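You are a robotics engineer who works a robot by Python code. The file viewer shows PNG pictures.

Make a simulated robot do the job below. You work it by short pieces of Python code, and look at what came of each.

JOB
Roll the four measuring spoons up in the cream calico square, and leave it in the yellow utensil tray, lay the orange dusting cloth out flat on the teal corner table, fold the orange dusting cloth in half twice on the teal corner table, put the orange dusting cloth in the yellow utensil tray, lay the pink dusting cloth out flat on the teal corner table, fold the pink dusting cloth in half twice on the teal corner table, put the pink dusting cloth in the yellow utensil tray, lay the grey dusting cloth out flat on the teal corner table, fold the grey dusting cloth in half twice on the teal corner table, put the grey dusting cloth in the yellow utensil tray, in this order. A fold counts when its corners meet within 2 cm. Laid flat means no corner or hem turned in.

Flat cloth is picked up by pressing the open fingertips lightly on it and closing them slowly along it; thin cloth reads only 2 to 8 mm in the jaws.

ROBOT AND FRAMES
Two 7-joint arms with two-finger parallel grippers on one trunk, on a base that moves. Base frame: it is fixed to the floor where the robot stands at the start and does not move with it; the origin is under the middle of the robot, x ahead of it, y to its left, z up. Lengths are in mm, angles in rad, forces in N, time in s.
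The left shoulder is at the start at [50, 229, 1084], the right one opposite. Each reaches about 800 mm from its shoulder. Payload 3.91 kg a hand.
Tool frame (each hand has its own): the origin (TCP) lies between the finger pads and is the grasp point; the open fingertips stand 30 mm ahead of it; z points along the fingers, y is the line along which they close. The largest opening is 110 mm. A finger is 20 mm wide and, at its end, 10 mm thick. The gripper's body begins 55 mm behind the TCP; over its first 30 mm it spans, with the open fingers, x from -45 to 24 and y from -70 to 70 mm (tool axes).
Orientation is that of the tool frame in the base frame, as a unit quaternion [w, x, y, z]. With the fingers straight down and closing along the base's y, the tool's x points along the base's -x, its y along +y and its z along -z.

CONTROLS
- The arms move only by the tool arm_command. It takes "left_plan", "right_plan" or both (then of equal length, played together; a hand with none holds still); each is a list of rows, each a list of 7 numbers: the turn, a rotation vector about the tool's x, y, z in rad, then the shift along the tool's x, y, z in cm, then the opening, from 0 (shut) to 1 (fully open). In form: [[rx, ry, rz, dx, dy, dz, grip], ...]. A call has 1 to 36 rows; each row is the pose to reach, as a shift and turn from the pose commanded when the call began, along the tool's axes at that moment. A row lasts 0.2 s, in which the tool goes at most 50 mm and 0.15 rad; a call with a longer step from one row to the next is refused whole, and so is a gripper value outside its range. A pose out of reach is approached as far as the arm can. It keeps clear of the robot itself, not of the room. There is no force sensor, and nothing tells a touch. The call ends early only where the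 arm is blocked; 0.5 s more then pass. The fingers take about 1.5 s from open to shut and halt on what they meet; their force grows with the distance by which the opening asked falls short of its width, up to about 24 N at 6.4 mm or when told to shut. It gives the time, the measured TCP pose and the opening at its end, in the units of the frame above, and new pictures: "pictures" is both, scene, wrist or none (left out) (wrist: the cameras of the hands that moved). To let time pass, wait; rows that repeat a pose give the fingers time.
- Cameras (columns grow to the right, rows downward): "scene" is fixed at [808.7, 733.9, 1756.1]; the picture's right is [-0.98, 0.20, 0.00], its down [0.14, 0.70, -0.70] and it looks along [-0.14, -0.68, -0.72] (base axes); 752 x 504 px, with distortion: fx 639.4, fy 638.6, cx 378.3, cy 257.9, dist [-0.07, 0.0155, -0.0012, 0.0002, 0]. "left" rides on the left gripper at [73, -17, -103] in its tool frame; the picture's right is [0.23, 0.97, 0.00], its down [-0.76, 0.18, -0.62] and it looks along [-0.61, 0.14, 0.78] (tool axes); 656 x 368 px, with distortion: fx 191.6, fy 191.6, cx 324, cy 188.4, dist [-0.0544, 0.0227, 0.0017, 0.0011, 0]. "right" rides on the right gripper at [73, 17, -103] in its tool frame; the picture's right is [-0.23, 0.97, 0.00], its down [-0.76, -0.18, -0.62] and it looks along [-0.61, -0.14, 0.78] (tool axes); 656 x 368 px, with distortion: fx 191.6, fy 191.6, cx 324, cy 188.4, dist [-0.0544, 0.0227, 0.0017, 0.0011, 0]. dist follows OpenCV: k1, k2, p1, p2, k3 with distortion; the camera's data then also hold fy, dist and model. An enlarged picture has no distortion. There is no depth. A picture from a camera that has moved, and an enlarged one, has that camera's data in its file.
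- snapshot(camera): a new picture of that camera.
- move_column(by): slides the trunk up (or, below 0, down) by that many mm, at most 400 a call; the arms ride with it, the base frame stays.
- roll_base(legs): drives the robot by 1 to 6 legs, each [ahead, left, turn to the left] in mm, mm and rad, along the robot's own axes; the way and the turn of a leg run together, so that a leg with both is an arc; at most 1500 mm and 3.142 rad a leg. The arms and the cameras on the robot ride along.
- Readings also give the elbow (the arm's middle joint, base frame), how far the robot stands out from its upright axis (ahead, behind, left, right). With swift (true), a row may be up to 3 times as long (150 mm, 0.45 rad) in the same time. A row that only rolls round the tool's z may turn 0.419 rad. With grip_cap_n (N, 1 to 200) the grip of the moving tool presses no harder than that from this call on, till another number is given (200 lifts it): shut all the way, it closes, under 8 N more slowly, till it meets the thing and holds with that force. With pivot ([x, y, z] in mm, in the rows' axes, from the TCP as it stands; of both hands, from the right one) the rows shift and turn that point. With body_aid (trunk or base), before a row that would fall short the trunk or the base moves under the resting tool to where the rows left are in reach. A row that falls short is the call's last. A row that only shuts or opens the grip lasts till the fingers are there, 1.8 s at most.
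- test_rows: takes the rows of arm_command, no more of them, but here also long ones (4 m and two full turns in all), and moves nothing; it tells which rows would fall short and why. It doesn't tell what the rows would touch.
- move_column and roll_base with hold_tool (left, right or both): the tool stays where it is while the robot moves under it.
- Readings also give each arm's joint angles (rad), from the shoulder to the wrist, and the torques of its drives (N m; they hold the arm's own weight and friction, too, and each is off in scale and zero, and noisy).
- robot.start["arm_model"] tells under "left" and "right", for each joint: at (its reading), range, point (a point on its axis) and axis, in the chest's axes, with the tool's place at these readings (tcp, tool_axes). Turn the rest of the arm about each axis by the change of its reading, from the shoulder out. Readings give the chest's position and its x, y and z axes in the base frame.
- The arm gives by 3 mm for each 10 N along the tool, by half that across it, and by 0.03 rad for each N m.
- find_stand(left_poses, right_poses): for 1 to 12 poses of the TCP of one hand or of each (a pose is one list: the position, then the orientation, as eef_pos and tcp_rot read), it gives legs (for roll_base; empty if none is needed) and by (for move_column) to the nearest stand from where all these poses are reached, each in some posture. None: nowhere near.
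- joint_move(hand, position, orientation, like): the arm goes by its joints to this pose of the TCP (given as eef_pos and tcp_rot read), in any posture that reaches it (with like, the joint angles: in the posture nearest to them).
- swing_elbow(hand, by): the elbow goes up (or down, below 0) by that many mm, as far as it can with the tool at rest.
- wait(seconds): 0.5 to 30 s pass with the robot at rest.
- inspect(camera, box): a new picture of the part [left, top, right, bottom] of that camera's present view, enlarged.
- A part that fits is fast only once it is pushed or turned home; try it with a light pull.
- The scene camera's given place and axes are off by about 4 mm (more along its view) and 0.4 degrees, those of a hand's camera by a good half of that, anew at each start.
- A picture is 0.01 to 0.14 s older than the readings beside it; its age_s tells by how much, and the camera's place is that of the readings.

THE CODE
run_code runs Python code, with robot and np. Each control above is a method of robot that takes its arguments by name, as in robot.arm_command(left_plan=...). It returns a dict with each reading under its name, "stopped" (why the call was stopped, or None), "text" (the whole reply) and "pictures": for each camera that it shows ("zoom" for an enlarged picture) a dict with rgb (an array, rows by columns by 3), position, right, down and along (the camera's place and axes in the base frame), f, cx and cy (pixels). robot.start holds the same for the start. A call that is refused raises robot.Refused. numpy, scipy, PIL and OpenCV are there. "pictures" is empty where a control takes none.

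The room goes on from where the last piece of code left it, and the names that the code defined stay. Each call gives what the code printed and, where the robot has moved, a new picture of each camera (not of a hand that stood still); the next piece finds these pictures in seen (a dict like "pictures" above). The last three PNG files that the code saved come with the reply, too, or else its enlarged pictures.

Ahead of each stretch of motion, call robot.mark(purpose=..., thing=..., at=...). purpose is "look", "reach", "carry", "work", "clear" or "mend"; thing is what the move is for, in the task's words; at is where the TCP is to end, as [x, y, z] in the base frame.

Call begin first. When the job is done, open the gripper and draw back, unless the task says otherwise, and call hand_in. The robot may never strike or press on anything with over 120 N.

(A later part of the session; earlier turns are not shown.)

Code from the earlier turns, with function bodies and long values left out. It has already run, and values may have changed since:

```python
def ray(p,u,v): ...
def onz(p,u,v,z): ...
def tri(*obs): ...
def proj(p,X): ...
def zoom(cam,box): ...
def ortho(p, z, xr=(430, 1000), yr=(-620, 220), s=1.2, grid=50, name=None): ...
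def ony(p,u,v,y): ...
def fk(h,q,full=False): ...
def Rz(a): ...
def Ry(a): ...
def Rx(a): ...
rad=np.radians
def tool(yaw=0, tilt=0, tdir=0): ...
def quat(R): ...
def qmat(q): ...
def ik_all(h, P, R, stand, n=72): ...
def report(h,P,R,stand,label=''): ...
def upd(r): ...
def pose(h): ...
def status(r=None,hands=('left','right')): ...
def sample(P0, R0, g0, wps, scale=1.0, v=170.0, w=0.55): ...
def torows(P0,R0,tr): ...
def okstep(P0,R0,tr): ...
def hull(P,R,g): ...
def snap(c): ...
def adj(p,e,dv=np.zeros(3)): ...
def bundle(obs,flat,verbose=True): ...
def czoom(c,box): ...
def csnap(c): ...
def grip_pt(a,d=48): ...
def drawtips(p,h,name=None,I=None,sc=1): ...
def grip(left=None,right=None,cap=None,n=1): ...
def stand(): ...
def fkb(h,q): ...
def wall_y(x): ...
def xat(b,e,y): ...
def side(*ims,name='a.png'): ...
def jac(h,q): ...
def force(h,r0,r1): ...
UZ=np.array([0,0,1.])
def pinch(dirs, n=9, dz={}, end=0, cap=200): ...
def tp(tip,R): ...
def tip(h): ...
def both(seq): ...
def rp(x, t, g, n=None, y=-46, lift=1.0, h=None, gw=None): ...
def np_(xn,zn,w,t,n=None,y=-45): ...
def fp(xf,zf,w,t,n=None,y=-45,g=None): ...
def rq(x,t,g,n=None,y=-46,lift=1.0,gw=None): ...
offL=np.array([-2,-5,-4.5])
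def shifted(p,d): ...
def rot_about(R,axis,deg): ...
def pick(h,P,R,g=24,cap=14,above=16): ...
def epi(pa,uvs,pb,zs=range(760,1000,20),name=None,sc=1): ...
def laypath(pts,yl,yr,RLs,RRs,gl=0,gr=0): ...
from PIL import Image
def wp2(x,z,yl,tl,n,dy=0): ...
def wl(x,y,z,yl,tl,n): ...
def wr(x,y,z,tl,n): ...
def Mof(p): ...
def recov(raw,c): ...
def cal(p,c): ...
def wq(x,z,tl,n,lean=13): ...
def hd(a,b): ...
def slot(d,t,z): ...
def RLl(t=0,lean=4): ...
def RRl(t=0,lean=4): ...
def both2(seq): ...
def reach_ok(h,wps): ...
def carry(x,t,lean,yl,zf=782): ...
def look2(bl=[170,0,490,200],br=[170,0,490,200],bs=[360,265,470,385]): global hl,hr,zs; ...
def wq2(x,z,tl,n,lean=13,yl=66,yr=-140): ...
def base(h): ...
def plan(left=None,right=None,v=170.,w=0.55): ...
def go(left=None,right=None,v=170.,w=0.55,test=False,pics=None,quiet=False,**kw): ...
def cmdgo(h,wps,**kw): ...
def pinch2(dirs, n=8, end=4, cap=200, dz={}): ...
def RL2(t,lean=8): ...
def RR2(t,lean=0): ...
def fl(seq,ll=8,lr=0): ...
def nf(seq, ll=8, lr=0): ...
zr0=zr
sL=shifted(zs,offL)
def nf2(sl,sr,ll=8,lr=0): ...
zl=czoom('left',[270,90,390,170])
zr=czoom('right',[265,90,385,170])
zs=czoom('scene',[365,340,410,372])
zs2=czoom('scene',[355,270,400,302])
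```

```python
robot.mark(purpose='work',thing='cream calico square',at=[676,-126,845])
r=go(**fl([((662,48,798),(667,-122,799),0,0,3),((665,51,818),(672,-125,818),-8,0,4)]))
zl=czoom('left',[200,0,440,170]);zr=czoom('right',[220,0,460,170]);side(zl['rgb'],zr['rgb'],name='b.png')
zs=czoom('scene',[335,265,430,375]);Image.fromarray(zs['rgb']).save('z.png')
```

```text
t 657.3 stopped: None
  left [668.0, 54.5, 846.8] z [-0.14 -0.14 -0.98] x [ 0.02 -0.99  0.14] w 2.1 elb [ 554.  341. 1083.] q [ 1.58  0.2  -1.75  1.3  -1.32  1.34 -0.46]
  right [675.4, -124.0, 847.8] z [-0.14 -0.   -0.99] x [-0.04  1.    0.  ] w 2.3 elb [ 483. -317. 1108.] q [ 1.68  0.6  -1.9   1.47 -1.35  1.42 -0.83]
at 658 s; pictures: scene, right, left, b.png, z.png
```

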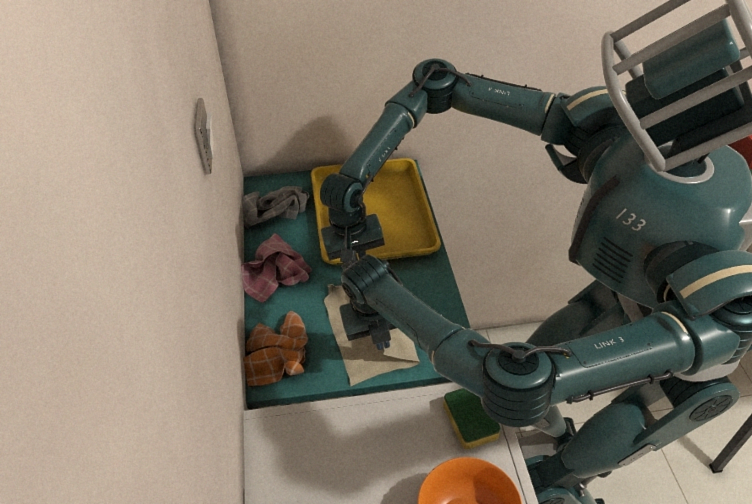

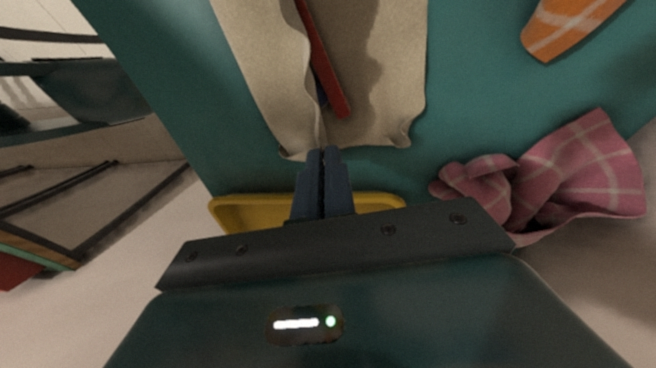

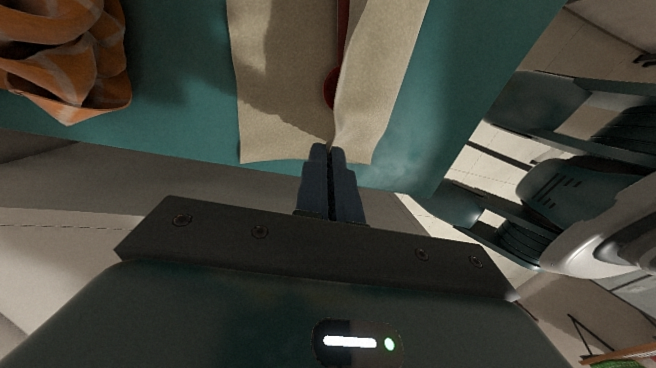

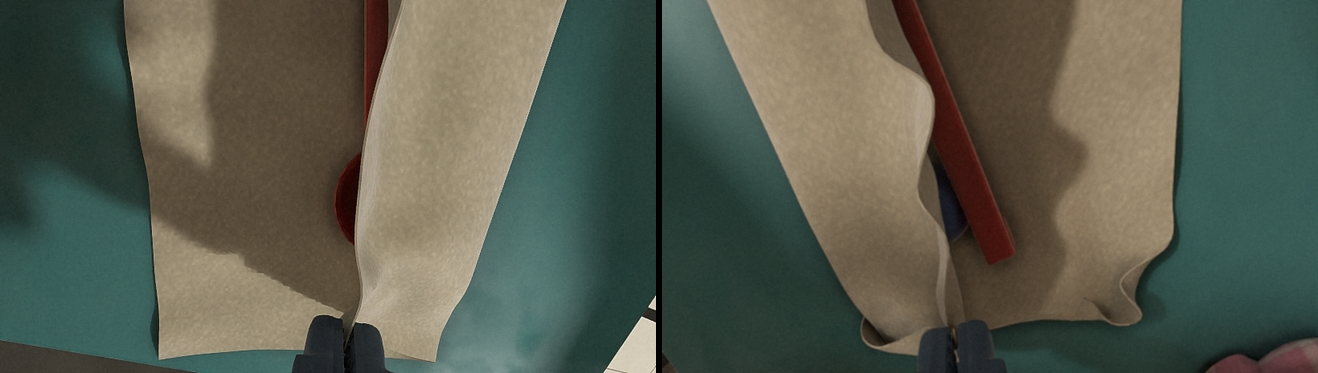

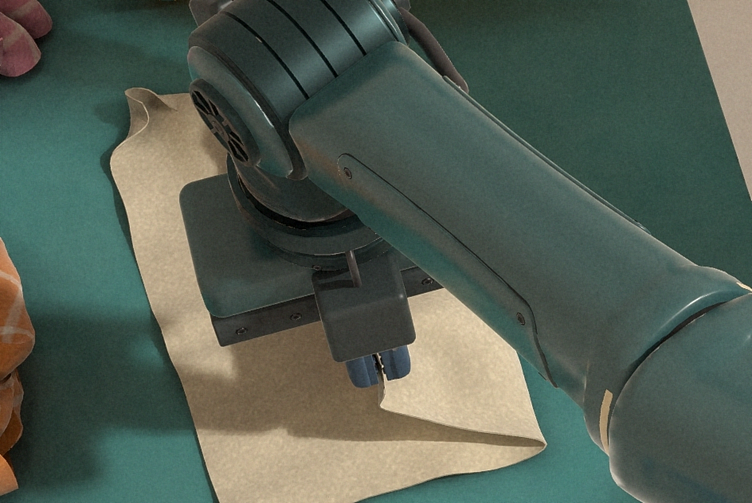

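```python
robot.mark(purpose='work',thing='cream calico square',at=[700,-134,803])
W=fl([((676,56,807),(686,-131,808),-14,0,3),((685,58,790),(697,-134,790),-18,0,3),((684,58,775),(695,-134,776),-18,0,3)])
if go(**W,test=True): r=go(**W)
hl=csnap('left');hr=csnap('right')
a=ortho(hl,780,(570,770),(-60,90),4,grid=10);b=ortho(hr,782,(570,770),(-170,-20),4,grid=10);side(a,b,name='a.png')
zl=czoom('left',[200,0,440,170]);zr=czoom('right',[220,0,460,170]);side(zl['rgb'],zr['rgb'],name='b.png')
zs=czoom('scene',[335,265,430,375]);Image.fromarray(zs['rgb']).save('z.png')
```

```text
left rows 9 min tip z 771 body z 827 max x 802 y -22..125
right rows 9 min tip z 773 body z 835 max x 814 y -181..-33
every row is in reach
t 660.6 stopped: None
  left [692.2, 61.7, 802.2] z [-0.31 -0.14 -0.94] x [ 0.04 -0.99  0.13] w 2.1 elb [ 552.  305. 1044.] q [ 1.45  0.08 -1.74  0.93 -1.23  1.45 -0.71]
  right [703.6, -132.9, 804.6] z [-0.31 -0.   -0.95] x [-0.03  1.    0.01] w 2.5 elb [ 510. -270. 1071.] q [ 1.55  0.43 -1.9   1.06 -1.26  1.54 -1.06]
at 662 s; pictures: scene, right, left, a.png, b.png, z.png
```

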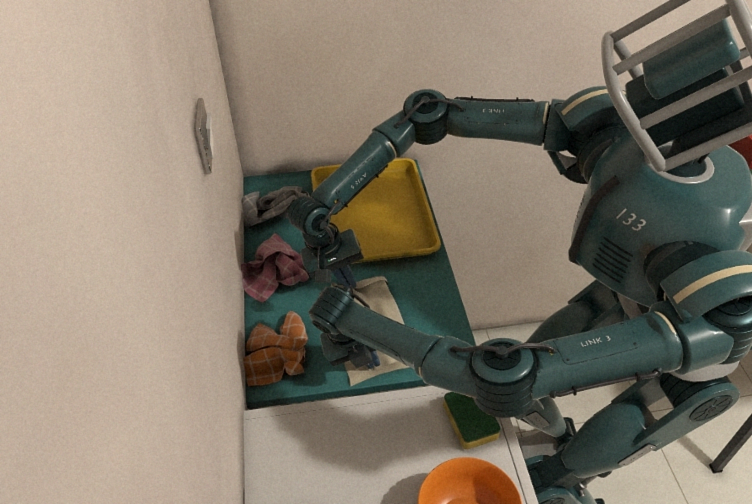

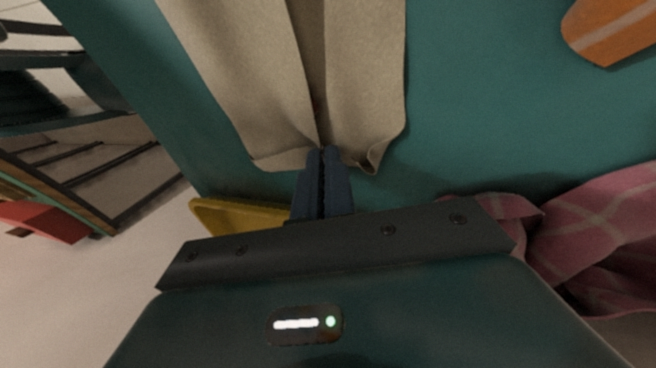

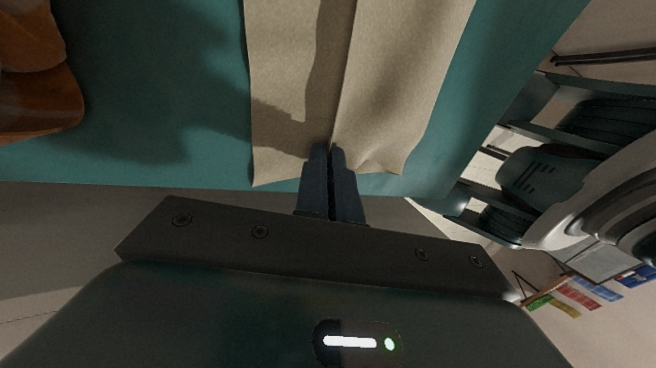

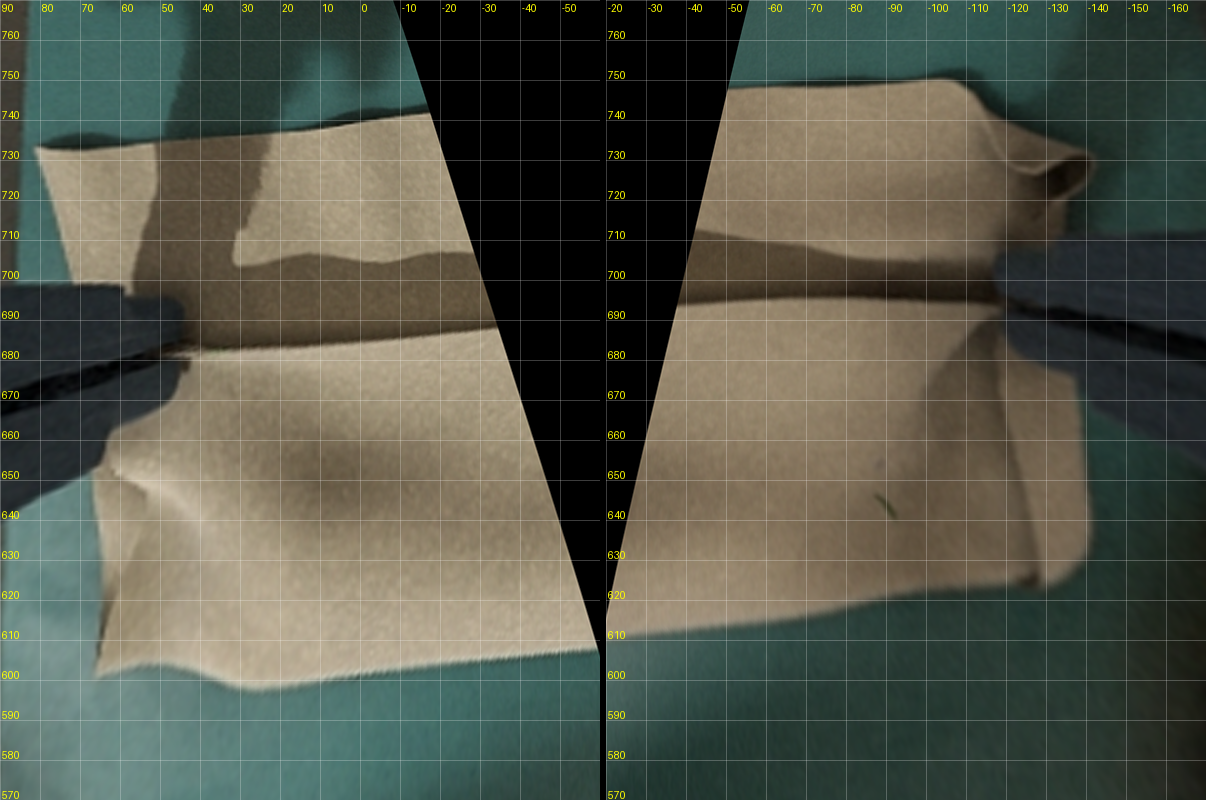

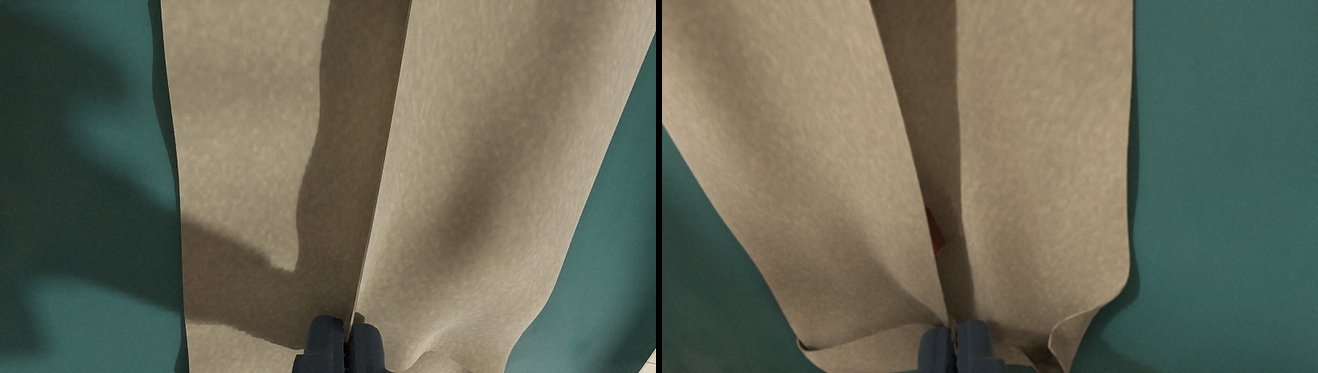

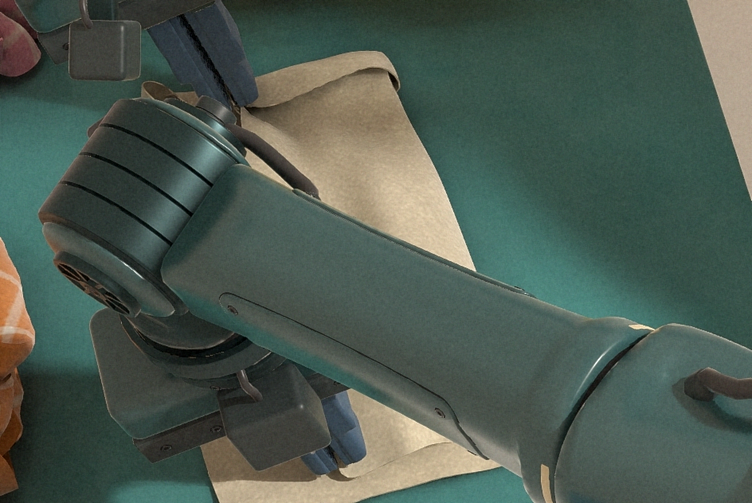

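```python
W=fl([((686,58,772),(704,-134,776),-18,0,3),((683,58,768),(702,-134,770),-18,0,3)])
r=go(**W)
def lk():
    global hl,hr,zl,zr,zs
    hl=csnap('left');hr=csnap('right')
    a=ortho(hl,780,(570,770),(-60,90),4,grid=10);b=ortho(hr,782,(570,770),(-170,-20),4,grid=10);side(a,b,name='a.png')
    zl=czoom('left',[220,0,460,185]);zr=czoom('right',[200,0,440,185]);side(zl['rgb'],zr['rgb'],name='b.png')
    zs=czoom('scene',[335,265,430,375]);Image.fromarray(zs['rgb']).save('z.png')
lk()
```

```text
t 667.2 stopped: None
  left [691.4, 61.3, 796.4] z [-0.31 -0.14 -0.94] x [ 0.04 -0.99  0.13] w 2.1 elb [ 552.  304. 1041.] q [ 1.44  0.08 -1.74  0.92 -1.23  1.44 -0.71]
  right [711.3, -132.2, 800.3] z [-0.31  0.   -0.95] x [-0.03  1.    0.01] w 2.5 elb [ 513. -262. 1067.] q [ 1.53  0.4  -1.89  1.   -1.26  1.54 -1.09]
at 669 s; pictures: scene, right, left, a.png, b.png, z.png
```

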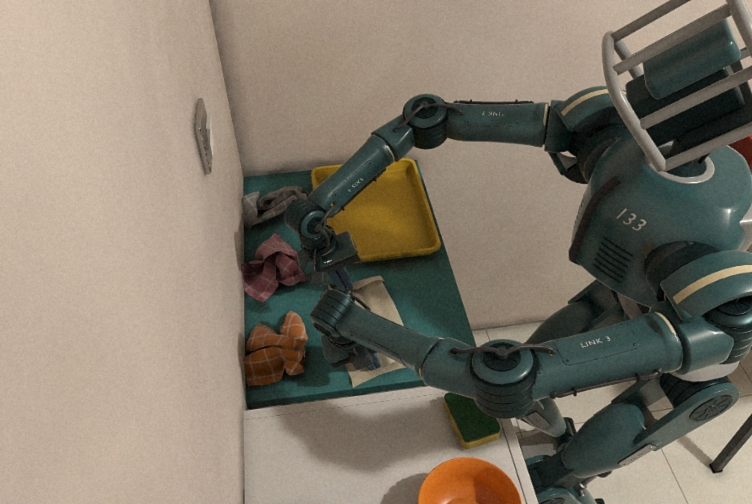

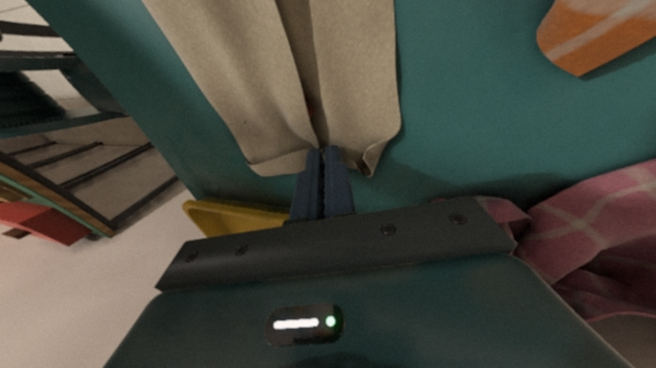

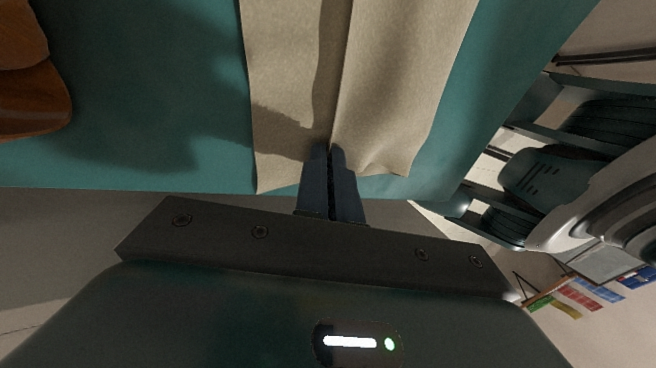

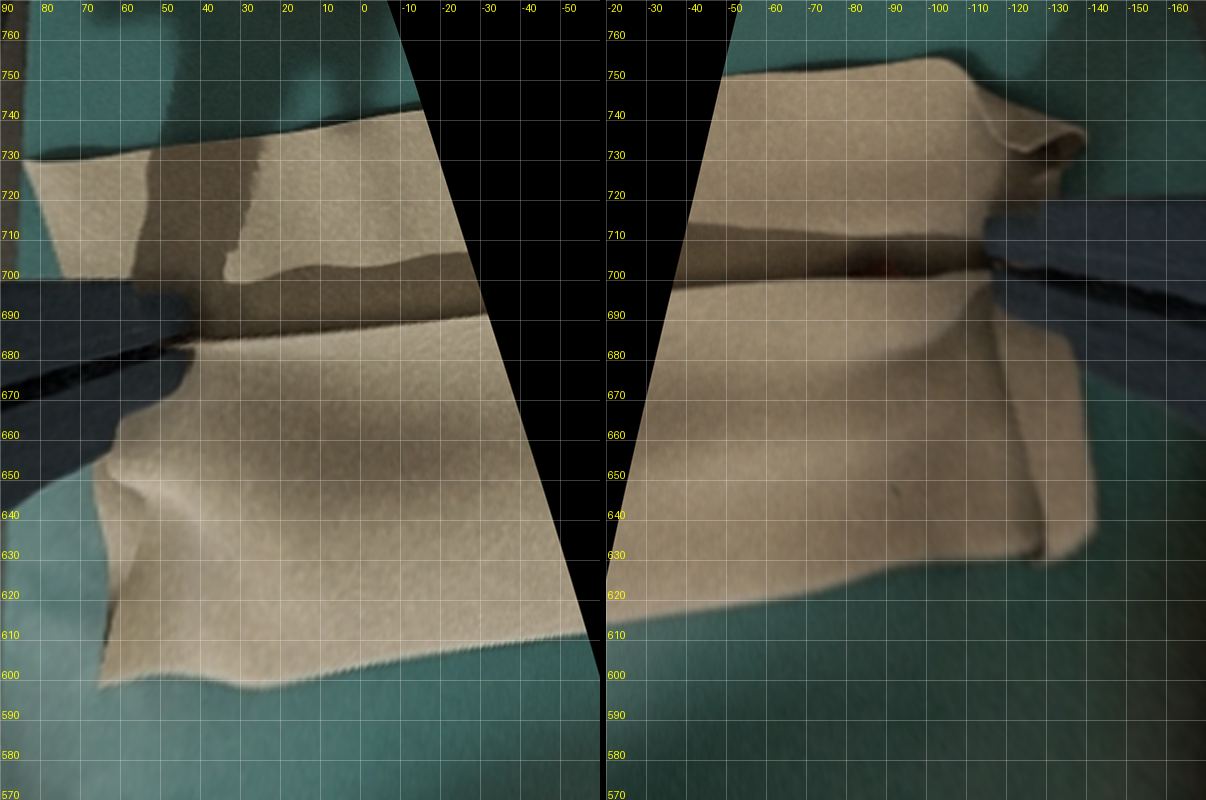

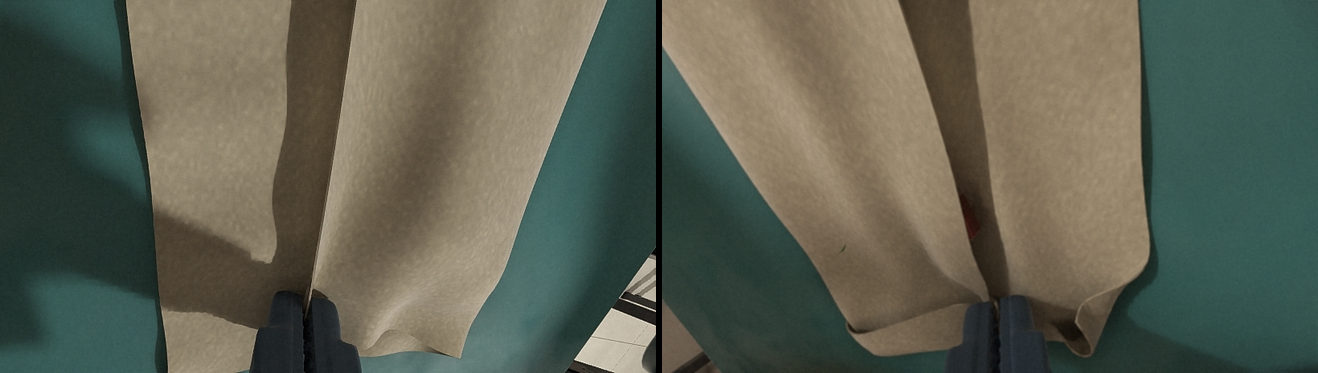

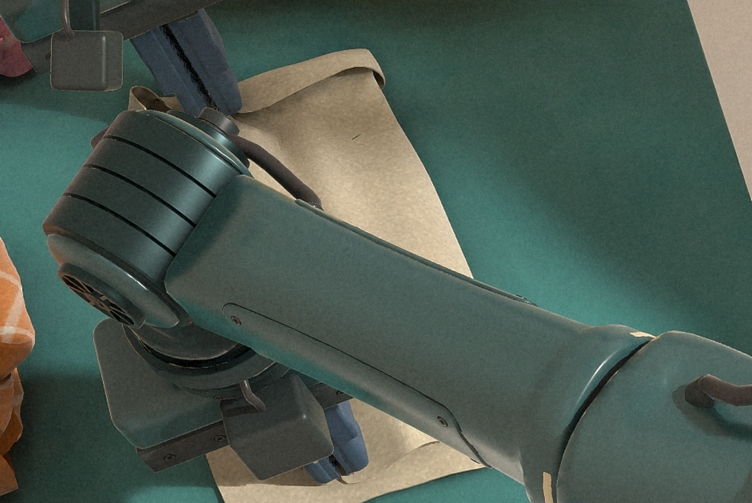

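```python
robot.mark(purpose='clear',thing='cream calico square',at=[742,-123,828])
W=fl([((689,58,769),(707,-134,771),-18,14,2),((699,58,788),(716,-132,790),-12,20,3),((724,60,797),(742,-124,799),-2,34,4)])
r=go(**W,grip_cap_n=200)
def lk(x0=570,zL=766,zR=768):
    global hl,hr,zl,zr,zs
    hl=csnap('left');hr=csnap('right')
    a=ortho(hl,zL,(x0,x0+200),(-50,100),4,grid=10);b=ortho(hr,zR,(x0,x0+200),(-180,-30),4,grid=10);side(a,b,name='a.png')
    zl=czoom('left',[220,0,460,185]);zr=czoom('right',[200,0,440,185]);side(zl['rgb'],zr['rgb'],name='b.png')
    zs=czoom('scene',[315,265,430,385]);Image.fromarray(zs['rgb']).save('z.png')
lk(580)
```

```text
t 671.3 stopped: None
  left [724.8, 63.6, 825.8] z [-0.04 -0.14 -0.99] x [ 0.01 -0.99  0.14] w 34.3 elb [ 554.  325. 1071.] q [ 1.54  0.15 -1.77  1.1  -1.39  1.28 -0.6 ]
  right [742.8, -123.4, 829.0] z [-0.04 -0.   -1.  ] x [-0.04  1.    0.  ] w 34.0 elb [ 505. -281. 1094.] q [ 1.63  0.47 -1.91  1.18 -1.38  1.34 -0.97]
at 672 s; pictures: scene, right, left, a.png, b.png, z.png
```

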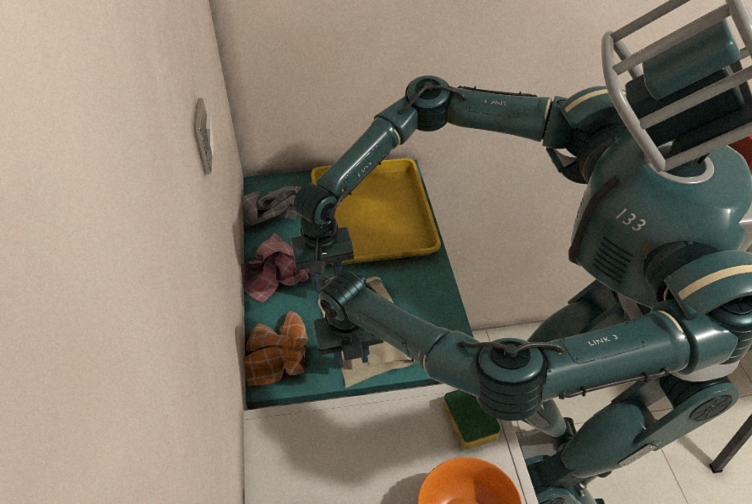

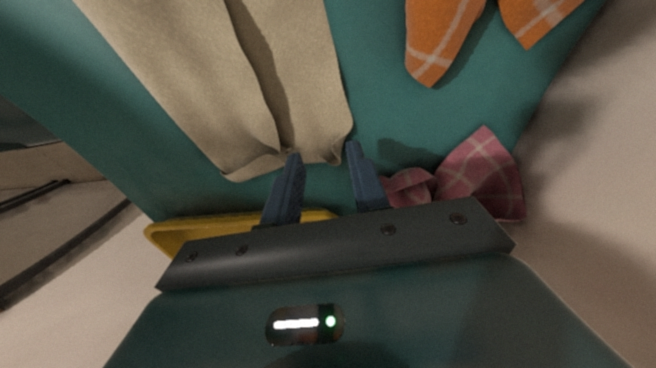

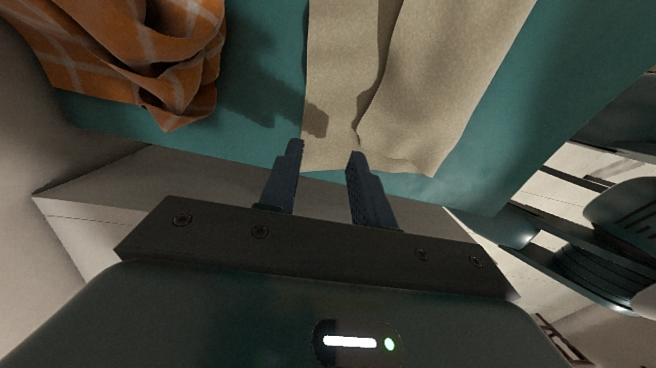

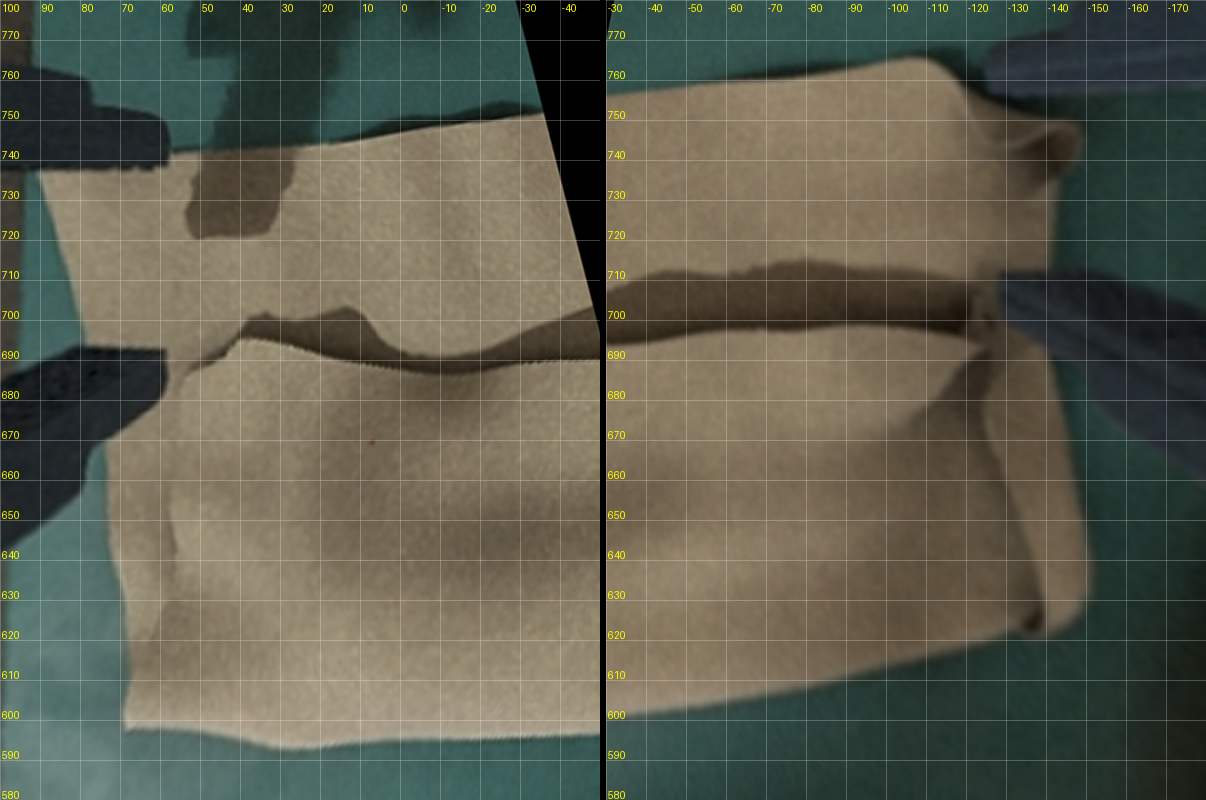

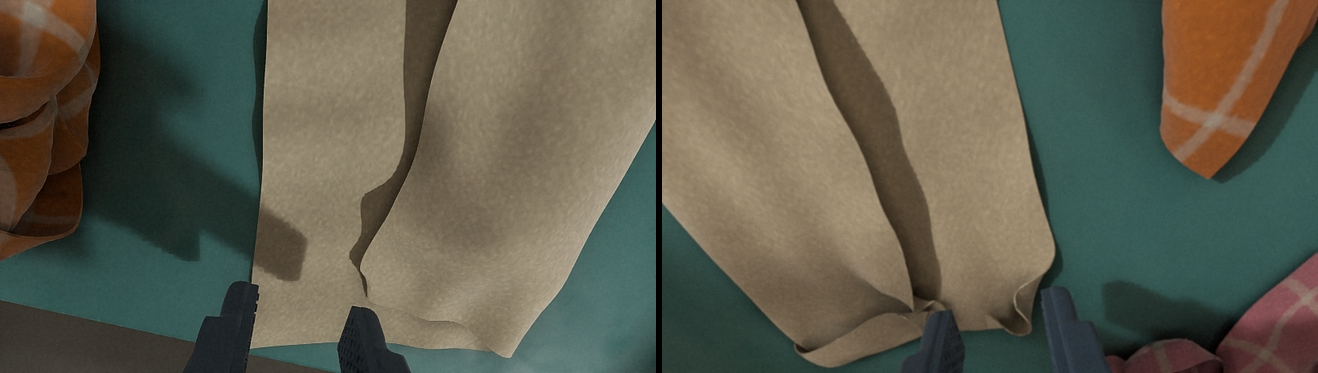

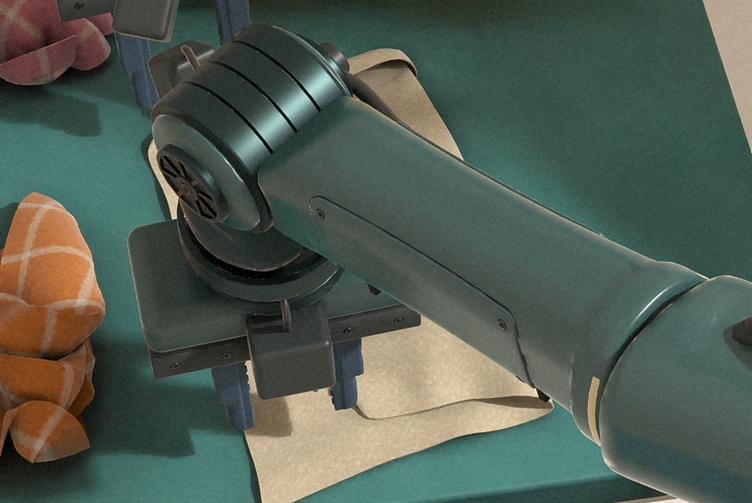

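```python
hd8=np.array([np.cos(rad(7)),np.sin(rad(7)),0]);ax8=np.array([-hd8[1],hd8[0],0])
def RL3(t,lean=3): return rot_about(rot_about(tool(97),hd8,-lean),ax8,-t)
def RR3(t,lean=1): return rot_about(rot_about(tool(-83),hd8,lean),ax8,-t)
RL=RL3(-2);RR=RR3(-2);print(RL[:,2],RR[:,2])
TLp=np.array([729.5,74,759.3]);TRp=np.array([751.5,-126,760.8])
robot.mark(purpose='reach',thing='cream calico square',at=[752,-126,791])
r=go(left=[(tp(TLp+[0,0,14],RL),RL,30,3),(tp(TLp,RL),RL,30,3)],right=[(tp(TRp+[0,0,17],RR),RR,34,3),(tp(TRp,RR),RR,34,3)])
if not r['stopped']:
    r=pinch2({'left':-hd8*0.3,'right':-hd8*0.3},n=5,end=16)
look2([260,100,390,180],[260,100,390,180],[325,335,385,385])
```

```text
[-0.02821374 -0.0561932  -0.9980212 ] [-0.036761    0.01306979 -0.99923861]
t 673.7 stopped: None
  left [729.5, 75.4, 794.2] z [-0.03 -0.05 -1.  ] x [ 0.12 -0.99  0.05] w 29.4 elb [ 554.  312. 1059.] q [ 1.5   0.1  -1.83  1.03 -1.44  1.28 -0.5 ]
  right [751.8, -125.4, 795.3] z [-0.03  0.02 -1.  ] x [-0.12  0.99  0.02] w 34.3 elb [ 509. -270. 1072.] q [ 1.55  0.43 -1.9   1.08 -1.39  1.28 -1.11]
t 675.2 stopped: None
  left [726.4, 74.9, 793.9] z [-0.02 -0.06 -1.  ] x [ 0.12 -0.99  0.06] w 15.2 elb [ 554.  316. 1060.] q [ 1.51  0.12 -1.83  1.06 -1.44  1.27 -0.48]
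  right [747.5, -125.6, 795.4] z [-0.03  0.02 -1.  ] x [-0.12  0.99  0.02] w 15.2 elb [ 508. -275. 1073.] q [ 1.55  0.45 -1.9   1.11 -1.4   1.28 -1.1 ]
at 676 s; pictures: scene, right, left, a.png, z.png
```

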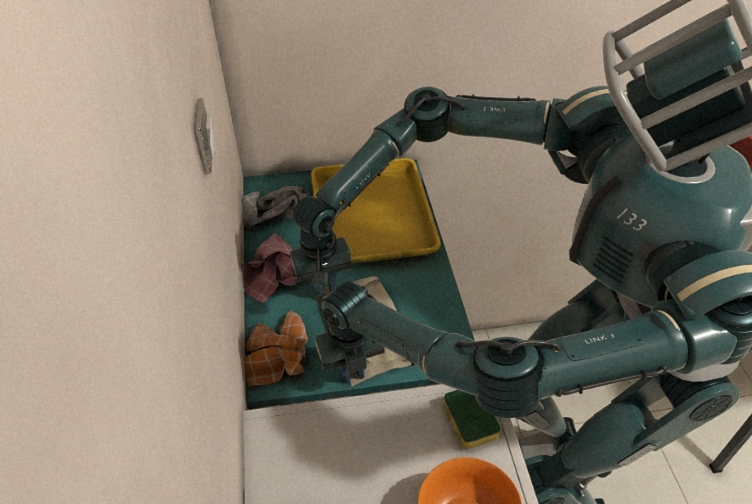

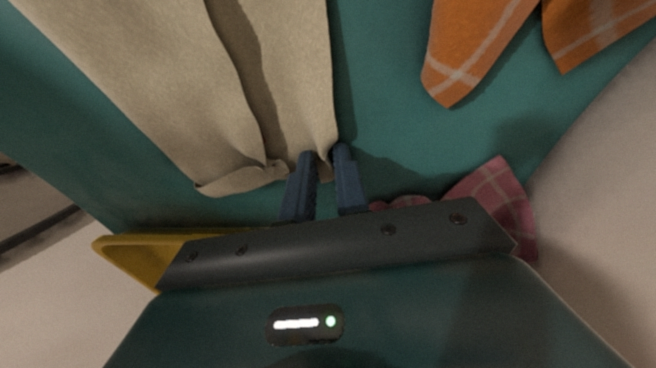

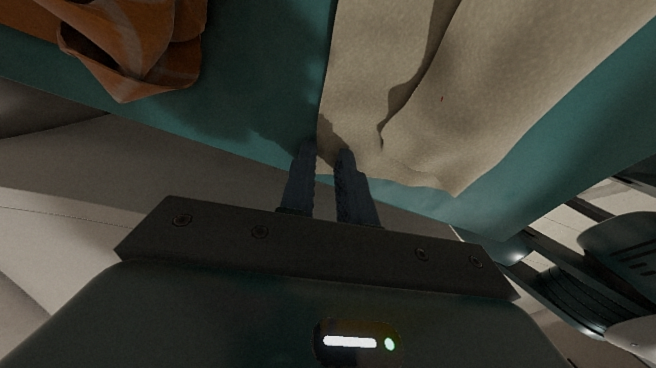

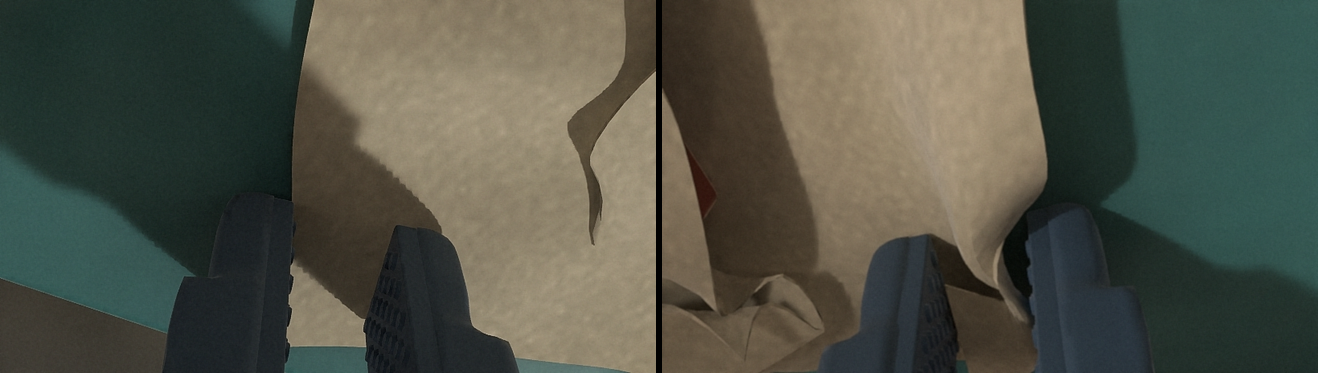

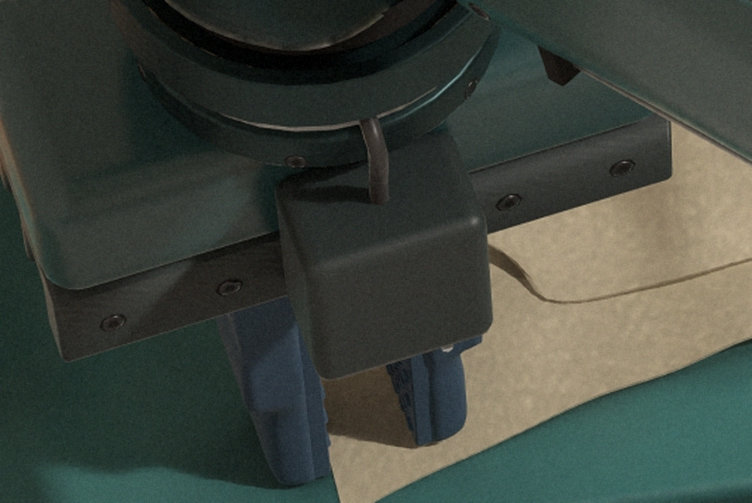

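```python
RL=RL3(0.3,1)
TLp=np.array([727.5,75,759.5])
robot.mark(purpose='mend',thing='cream calico square',at=[728,75,790])
r=go(left=[(tp([727,74.5,769],RL3(-1)),RL3(-1),18,2),(tp(TLp+[0,0,10],RL),RL,34,2),(tp(TLp,RL),RL,34,3)])
hl=csnap('left');a=ortho(hl,764,(660,770),(20,110),5,grid=10)
if not r['stopped']:
    r=pinch2({'left':-hd8*0.1},n=5,end=17)
zl=czoom('left',[260,100,390,180]);side(a,zl['rgb'],name='a.png')
```

```text
t 677.8 stopped: None
  left [726.2, 75.3, 793.4] z [ 0.   -0.02 -1.  ] x [ 0.12 -0.99  0.02] w 33.8 elb [ 554.  311. 1063.] q [ 1.52  0.1  -1.85  1.07 -1.47  1.28 -0.45]
t 679.4 stopped: None
  left [724.5, 74.5, 793.4] z [ 0.   -0.02 -1.  ] x [ 0.12 -0.99  0.02] w 15.4 elb [ 554.  312. 1063.] q [ 1.52  0.1  -1.85  1.08 -1.47  1.28 -0.45]
at 680 s; pictures: scene, a.png
```

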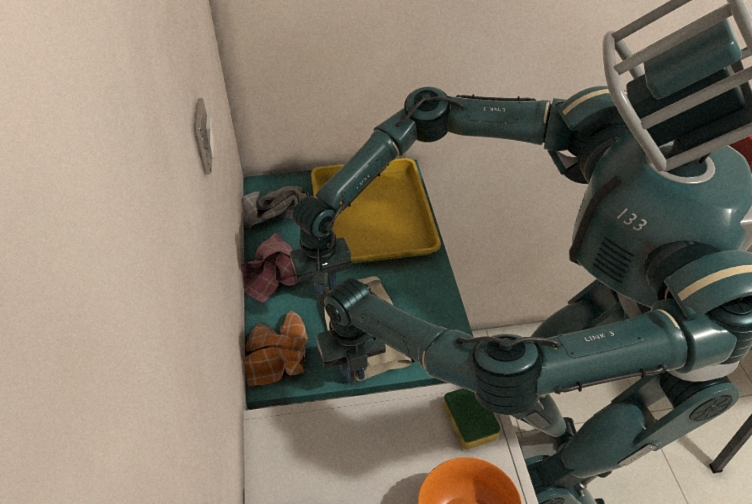

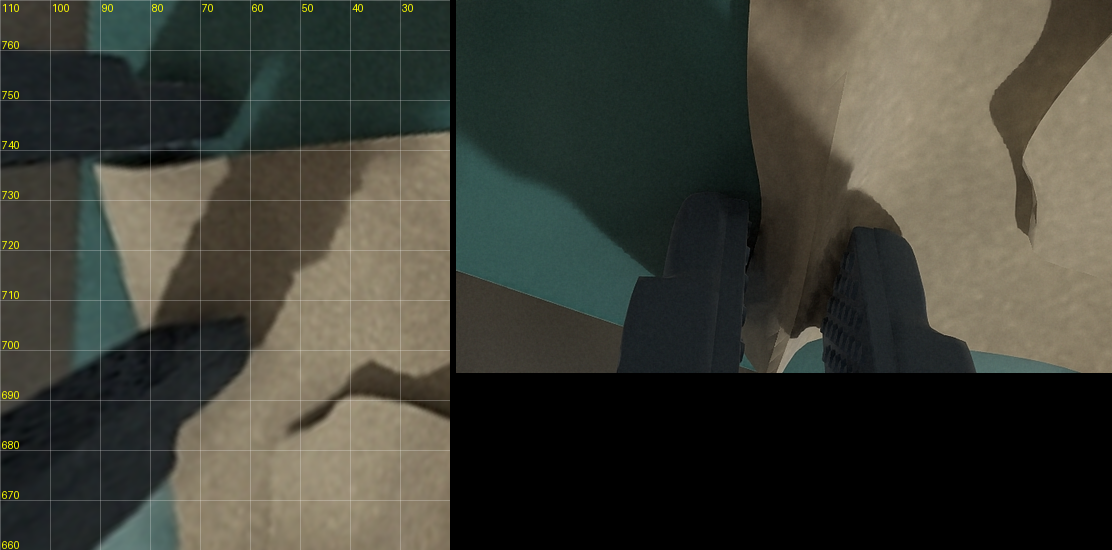

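```python
robot.mark(purpose='work',thing='cream calico square',at=[705,-130,838])
r=pinch2({'left':-hd8*0.1,'right':-hd8*0.1},n=3,end=4.5)
r=pinch2({'left':hd8*0,'right':hd8*0},n=3,end=0,cap=5,dz={'left':4.5,'right':4.5})
print(tip('left'),tip('right'))
TL=tip('left');TR=tip('right')
def f3(seq,ll=3,lr=2):
    # (back, height of tip above pinch) for left and right, tilt, grip, rows
    L=[];Rr=[]
    for (bl,zl_),(br,zr_),t,g,n in seq:
        a=RL3(t,ll);b=RR3(t,lr)
        L.append((tp(TL-hd8*bl+UZ*zl_,a),a,g,n));Rr.append((tp(TR-hd8*br+UZ*zr_,b),b,g,n))
    return dict(left=L,right=Rr)
if min(r['left_width'],r['right_width'])>1:
    r=go(**f3([((4,16),(4,16),4,0,3),((18,34),(18,34),12,0,3),((36,45),(38,45),20,0,3)]))
lk(570,780,782)
```

```text
t 681.8 stopped: None
  left [724.1, 74.2, 793.4] z [ 0.01 -0.02 -1.  ] x [ 0.12 -0.99  0.02] w 4.8 elb [ 554.  312. 1063.] q [ 1.52  0.1  -1.85  1.08 -1.48  1.27 -0.44]
  right [746.1, -125.4, 795.3] z [-0.03  0.02 -1.  ] x [-0.12  0.99  0.02] w 4.8 elb [ 507. -276. 1074.] q [ 1.56  0.45 -1.9   1.13 -1.4   1.28 -1.09]
t 683.1 stopped: None
  left [723.7, 74.2, 793.4] z [-0.   -0.02 -1.  ] x [ 0.12 -0.99  0.02] w 2.3 elb [ 554.  312. 1064.] q [ 1.52  0.1  -1.85  1.08 -1.47  1.28 -0.44]
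  right [746.0, -126.4, 796.0] z [-0.04  0.02 -1.  ] x [-0.12  0.99  0.02] w 2.8 elb [ 507. -277. 1074.] q [ 1.56  0.46 -1.9   1.13 -1.4   1.28 -1.09]
[723.68470451  73.73171814 763.40365892] [ 744.90410411 -125.82807184  766.02547898]
t 685.4 stopped: None
  left [676.9, 69.6, 836.3] z [ 0.34 -0.01 -0.94] x [ 0.1  -0.99  0.05] w 2.3 elb [ 551.  347. 1122.] q [ 1.72  0.21 -1.97  1.65 -1.82  1.16  0.11]
  right [697.1, -131.7, 839.9] z [ 0.33  0.08 -0.94] x [-0.13  0.99  0.04] w 2.5 elb [ 446. -363. 1112.] q [ 1.72  0.79 -1.98  1.79 -1.79  1.   -0.65]
at 686 s; pictures: scene, right, left, a.png, b.png, z.png
```

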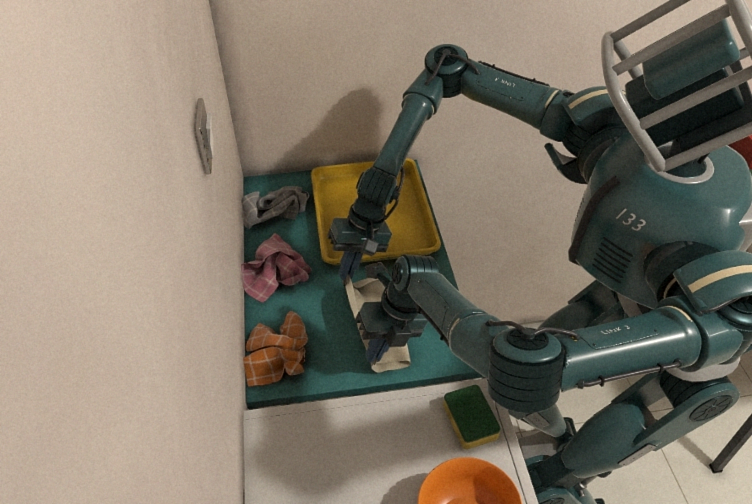

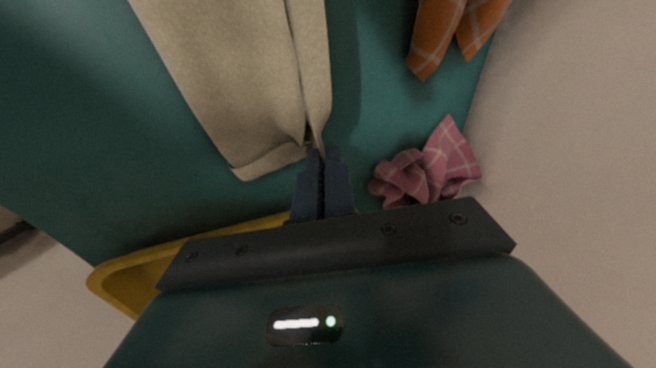

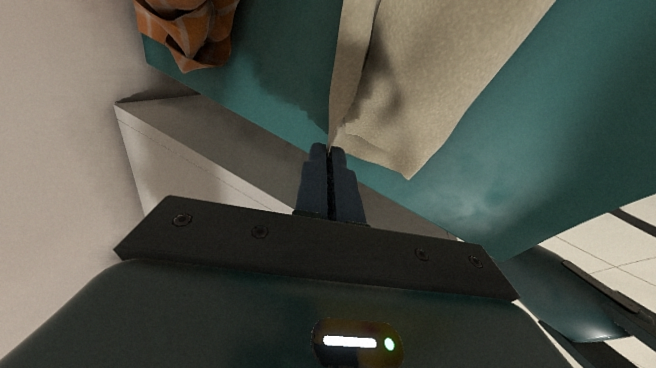

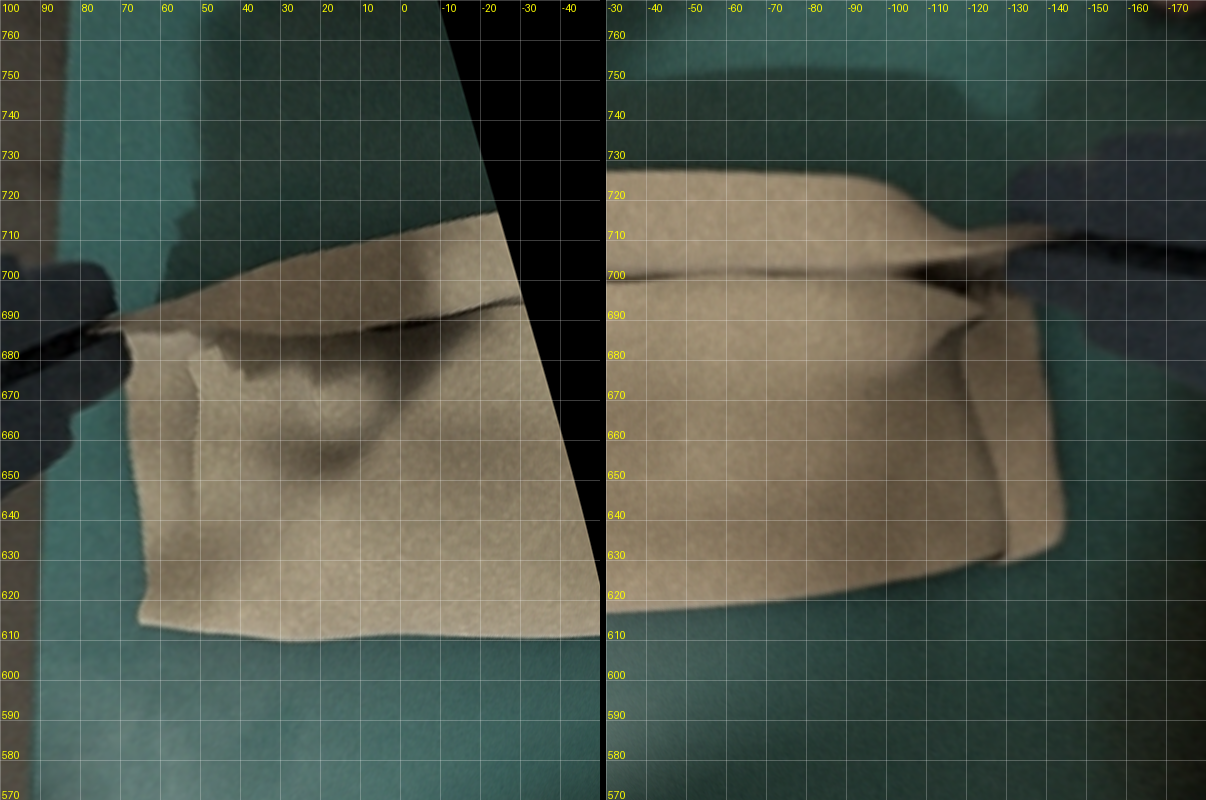

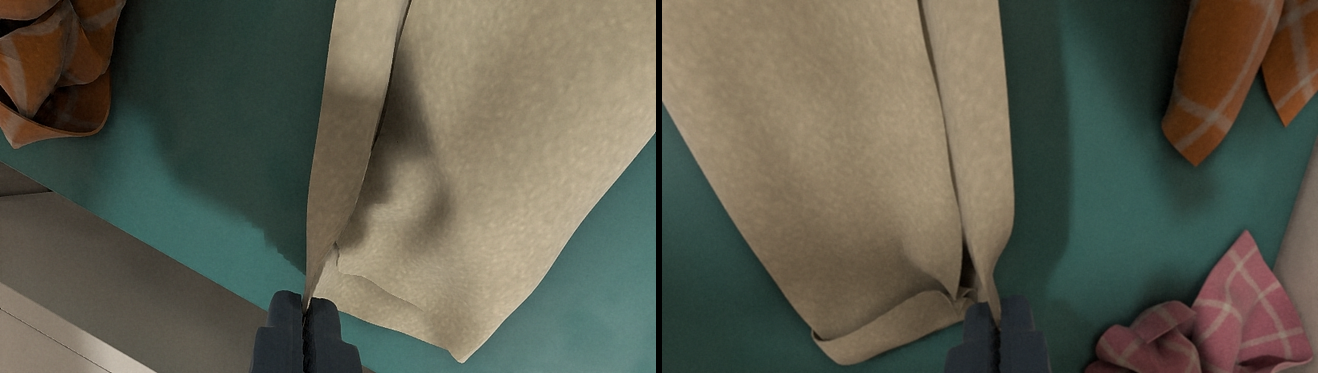

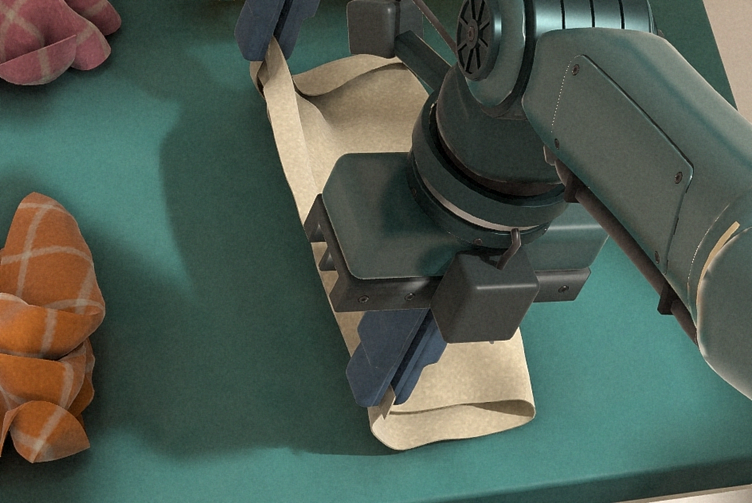

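```python
def f3(seq,ll=3,lr=2):
    L=[];Rr=[]
    for (bl,zl_),(br,zr_),sp,t,g,n in seq:
        a=RL3(t,ll);b=RR3(t,lr)
        L.append((tp(TL-hd8*bl+UZ*zl_+ax8*sp,a),a,g,n));Rr.append((tp(TR-hd8*br+UZ*zr_-ax8*sp,b),b,g,n))
    return dict(left=L,right=Rr)
robot.mark(purpose='work',thing='cream calico square',at=[660,-138,840])
r=go(**f3([((52,53),(55,52),3,26,0,3),((70,54),(74,52),4,32,0,3)]))
lk(560,785,787)
```

```text
t 687.2 stopped: None
  left [637.2, 68.1, 842.5] z [ 0.53  0.   -0.85] x [ 0.09 -0.99  0.05] w 2.3 elb [ 550.  337. 1136.] q [ 1.77  0.18 -2.03  1.89 -2.09  1.25  0.45]
  right [656.7, -141.0, 844.1] z [ 0.52  0.1  -0.85] x [-0.14  0.99  0.03] w 2.5 elb [ 404. -399. 1102.] q [ 1.7   0.97 -2.01  2.08 -2.19  0.94 -0.39]
at 688 s; pictures: scene, right, left, a.png, b.png, z.png
```

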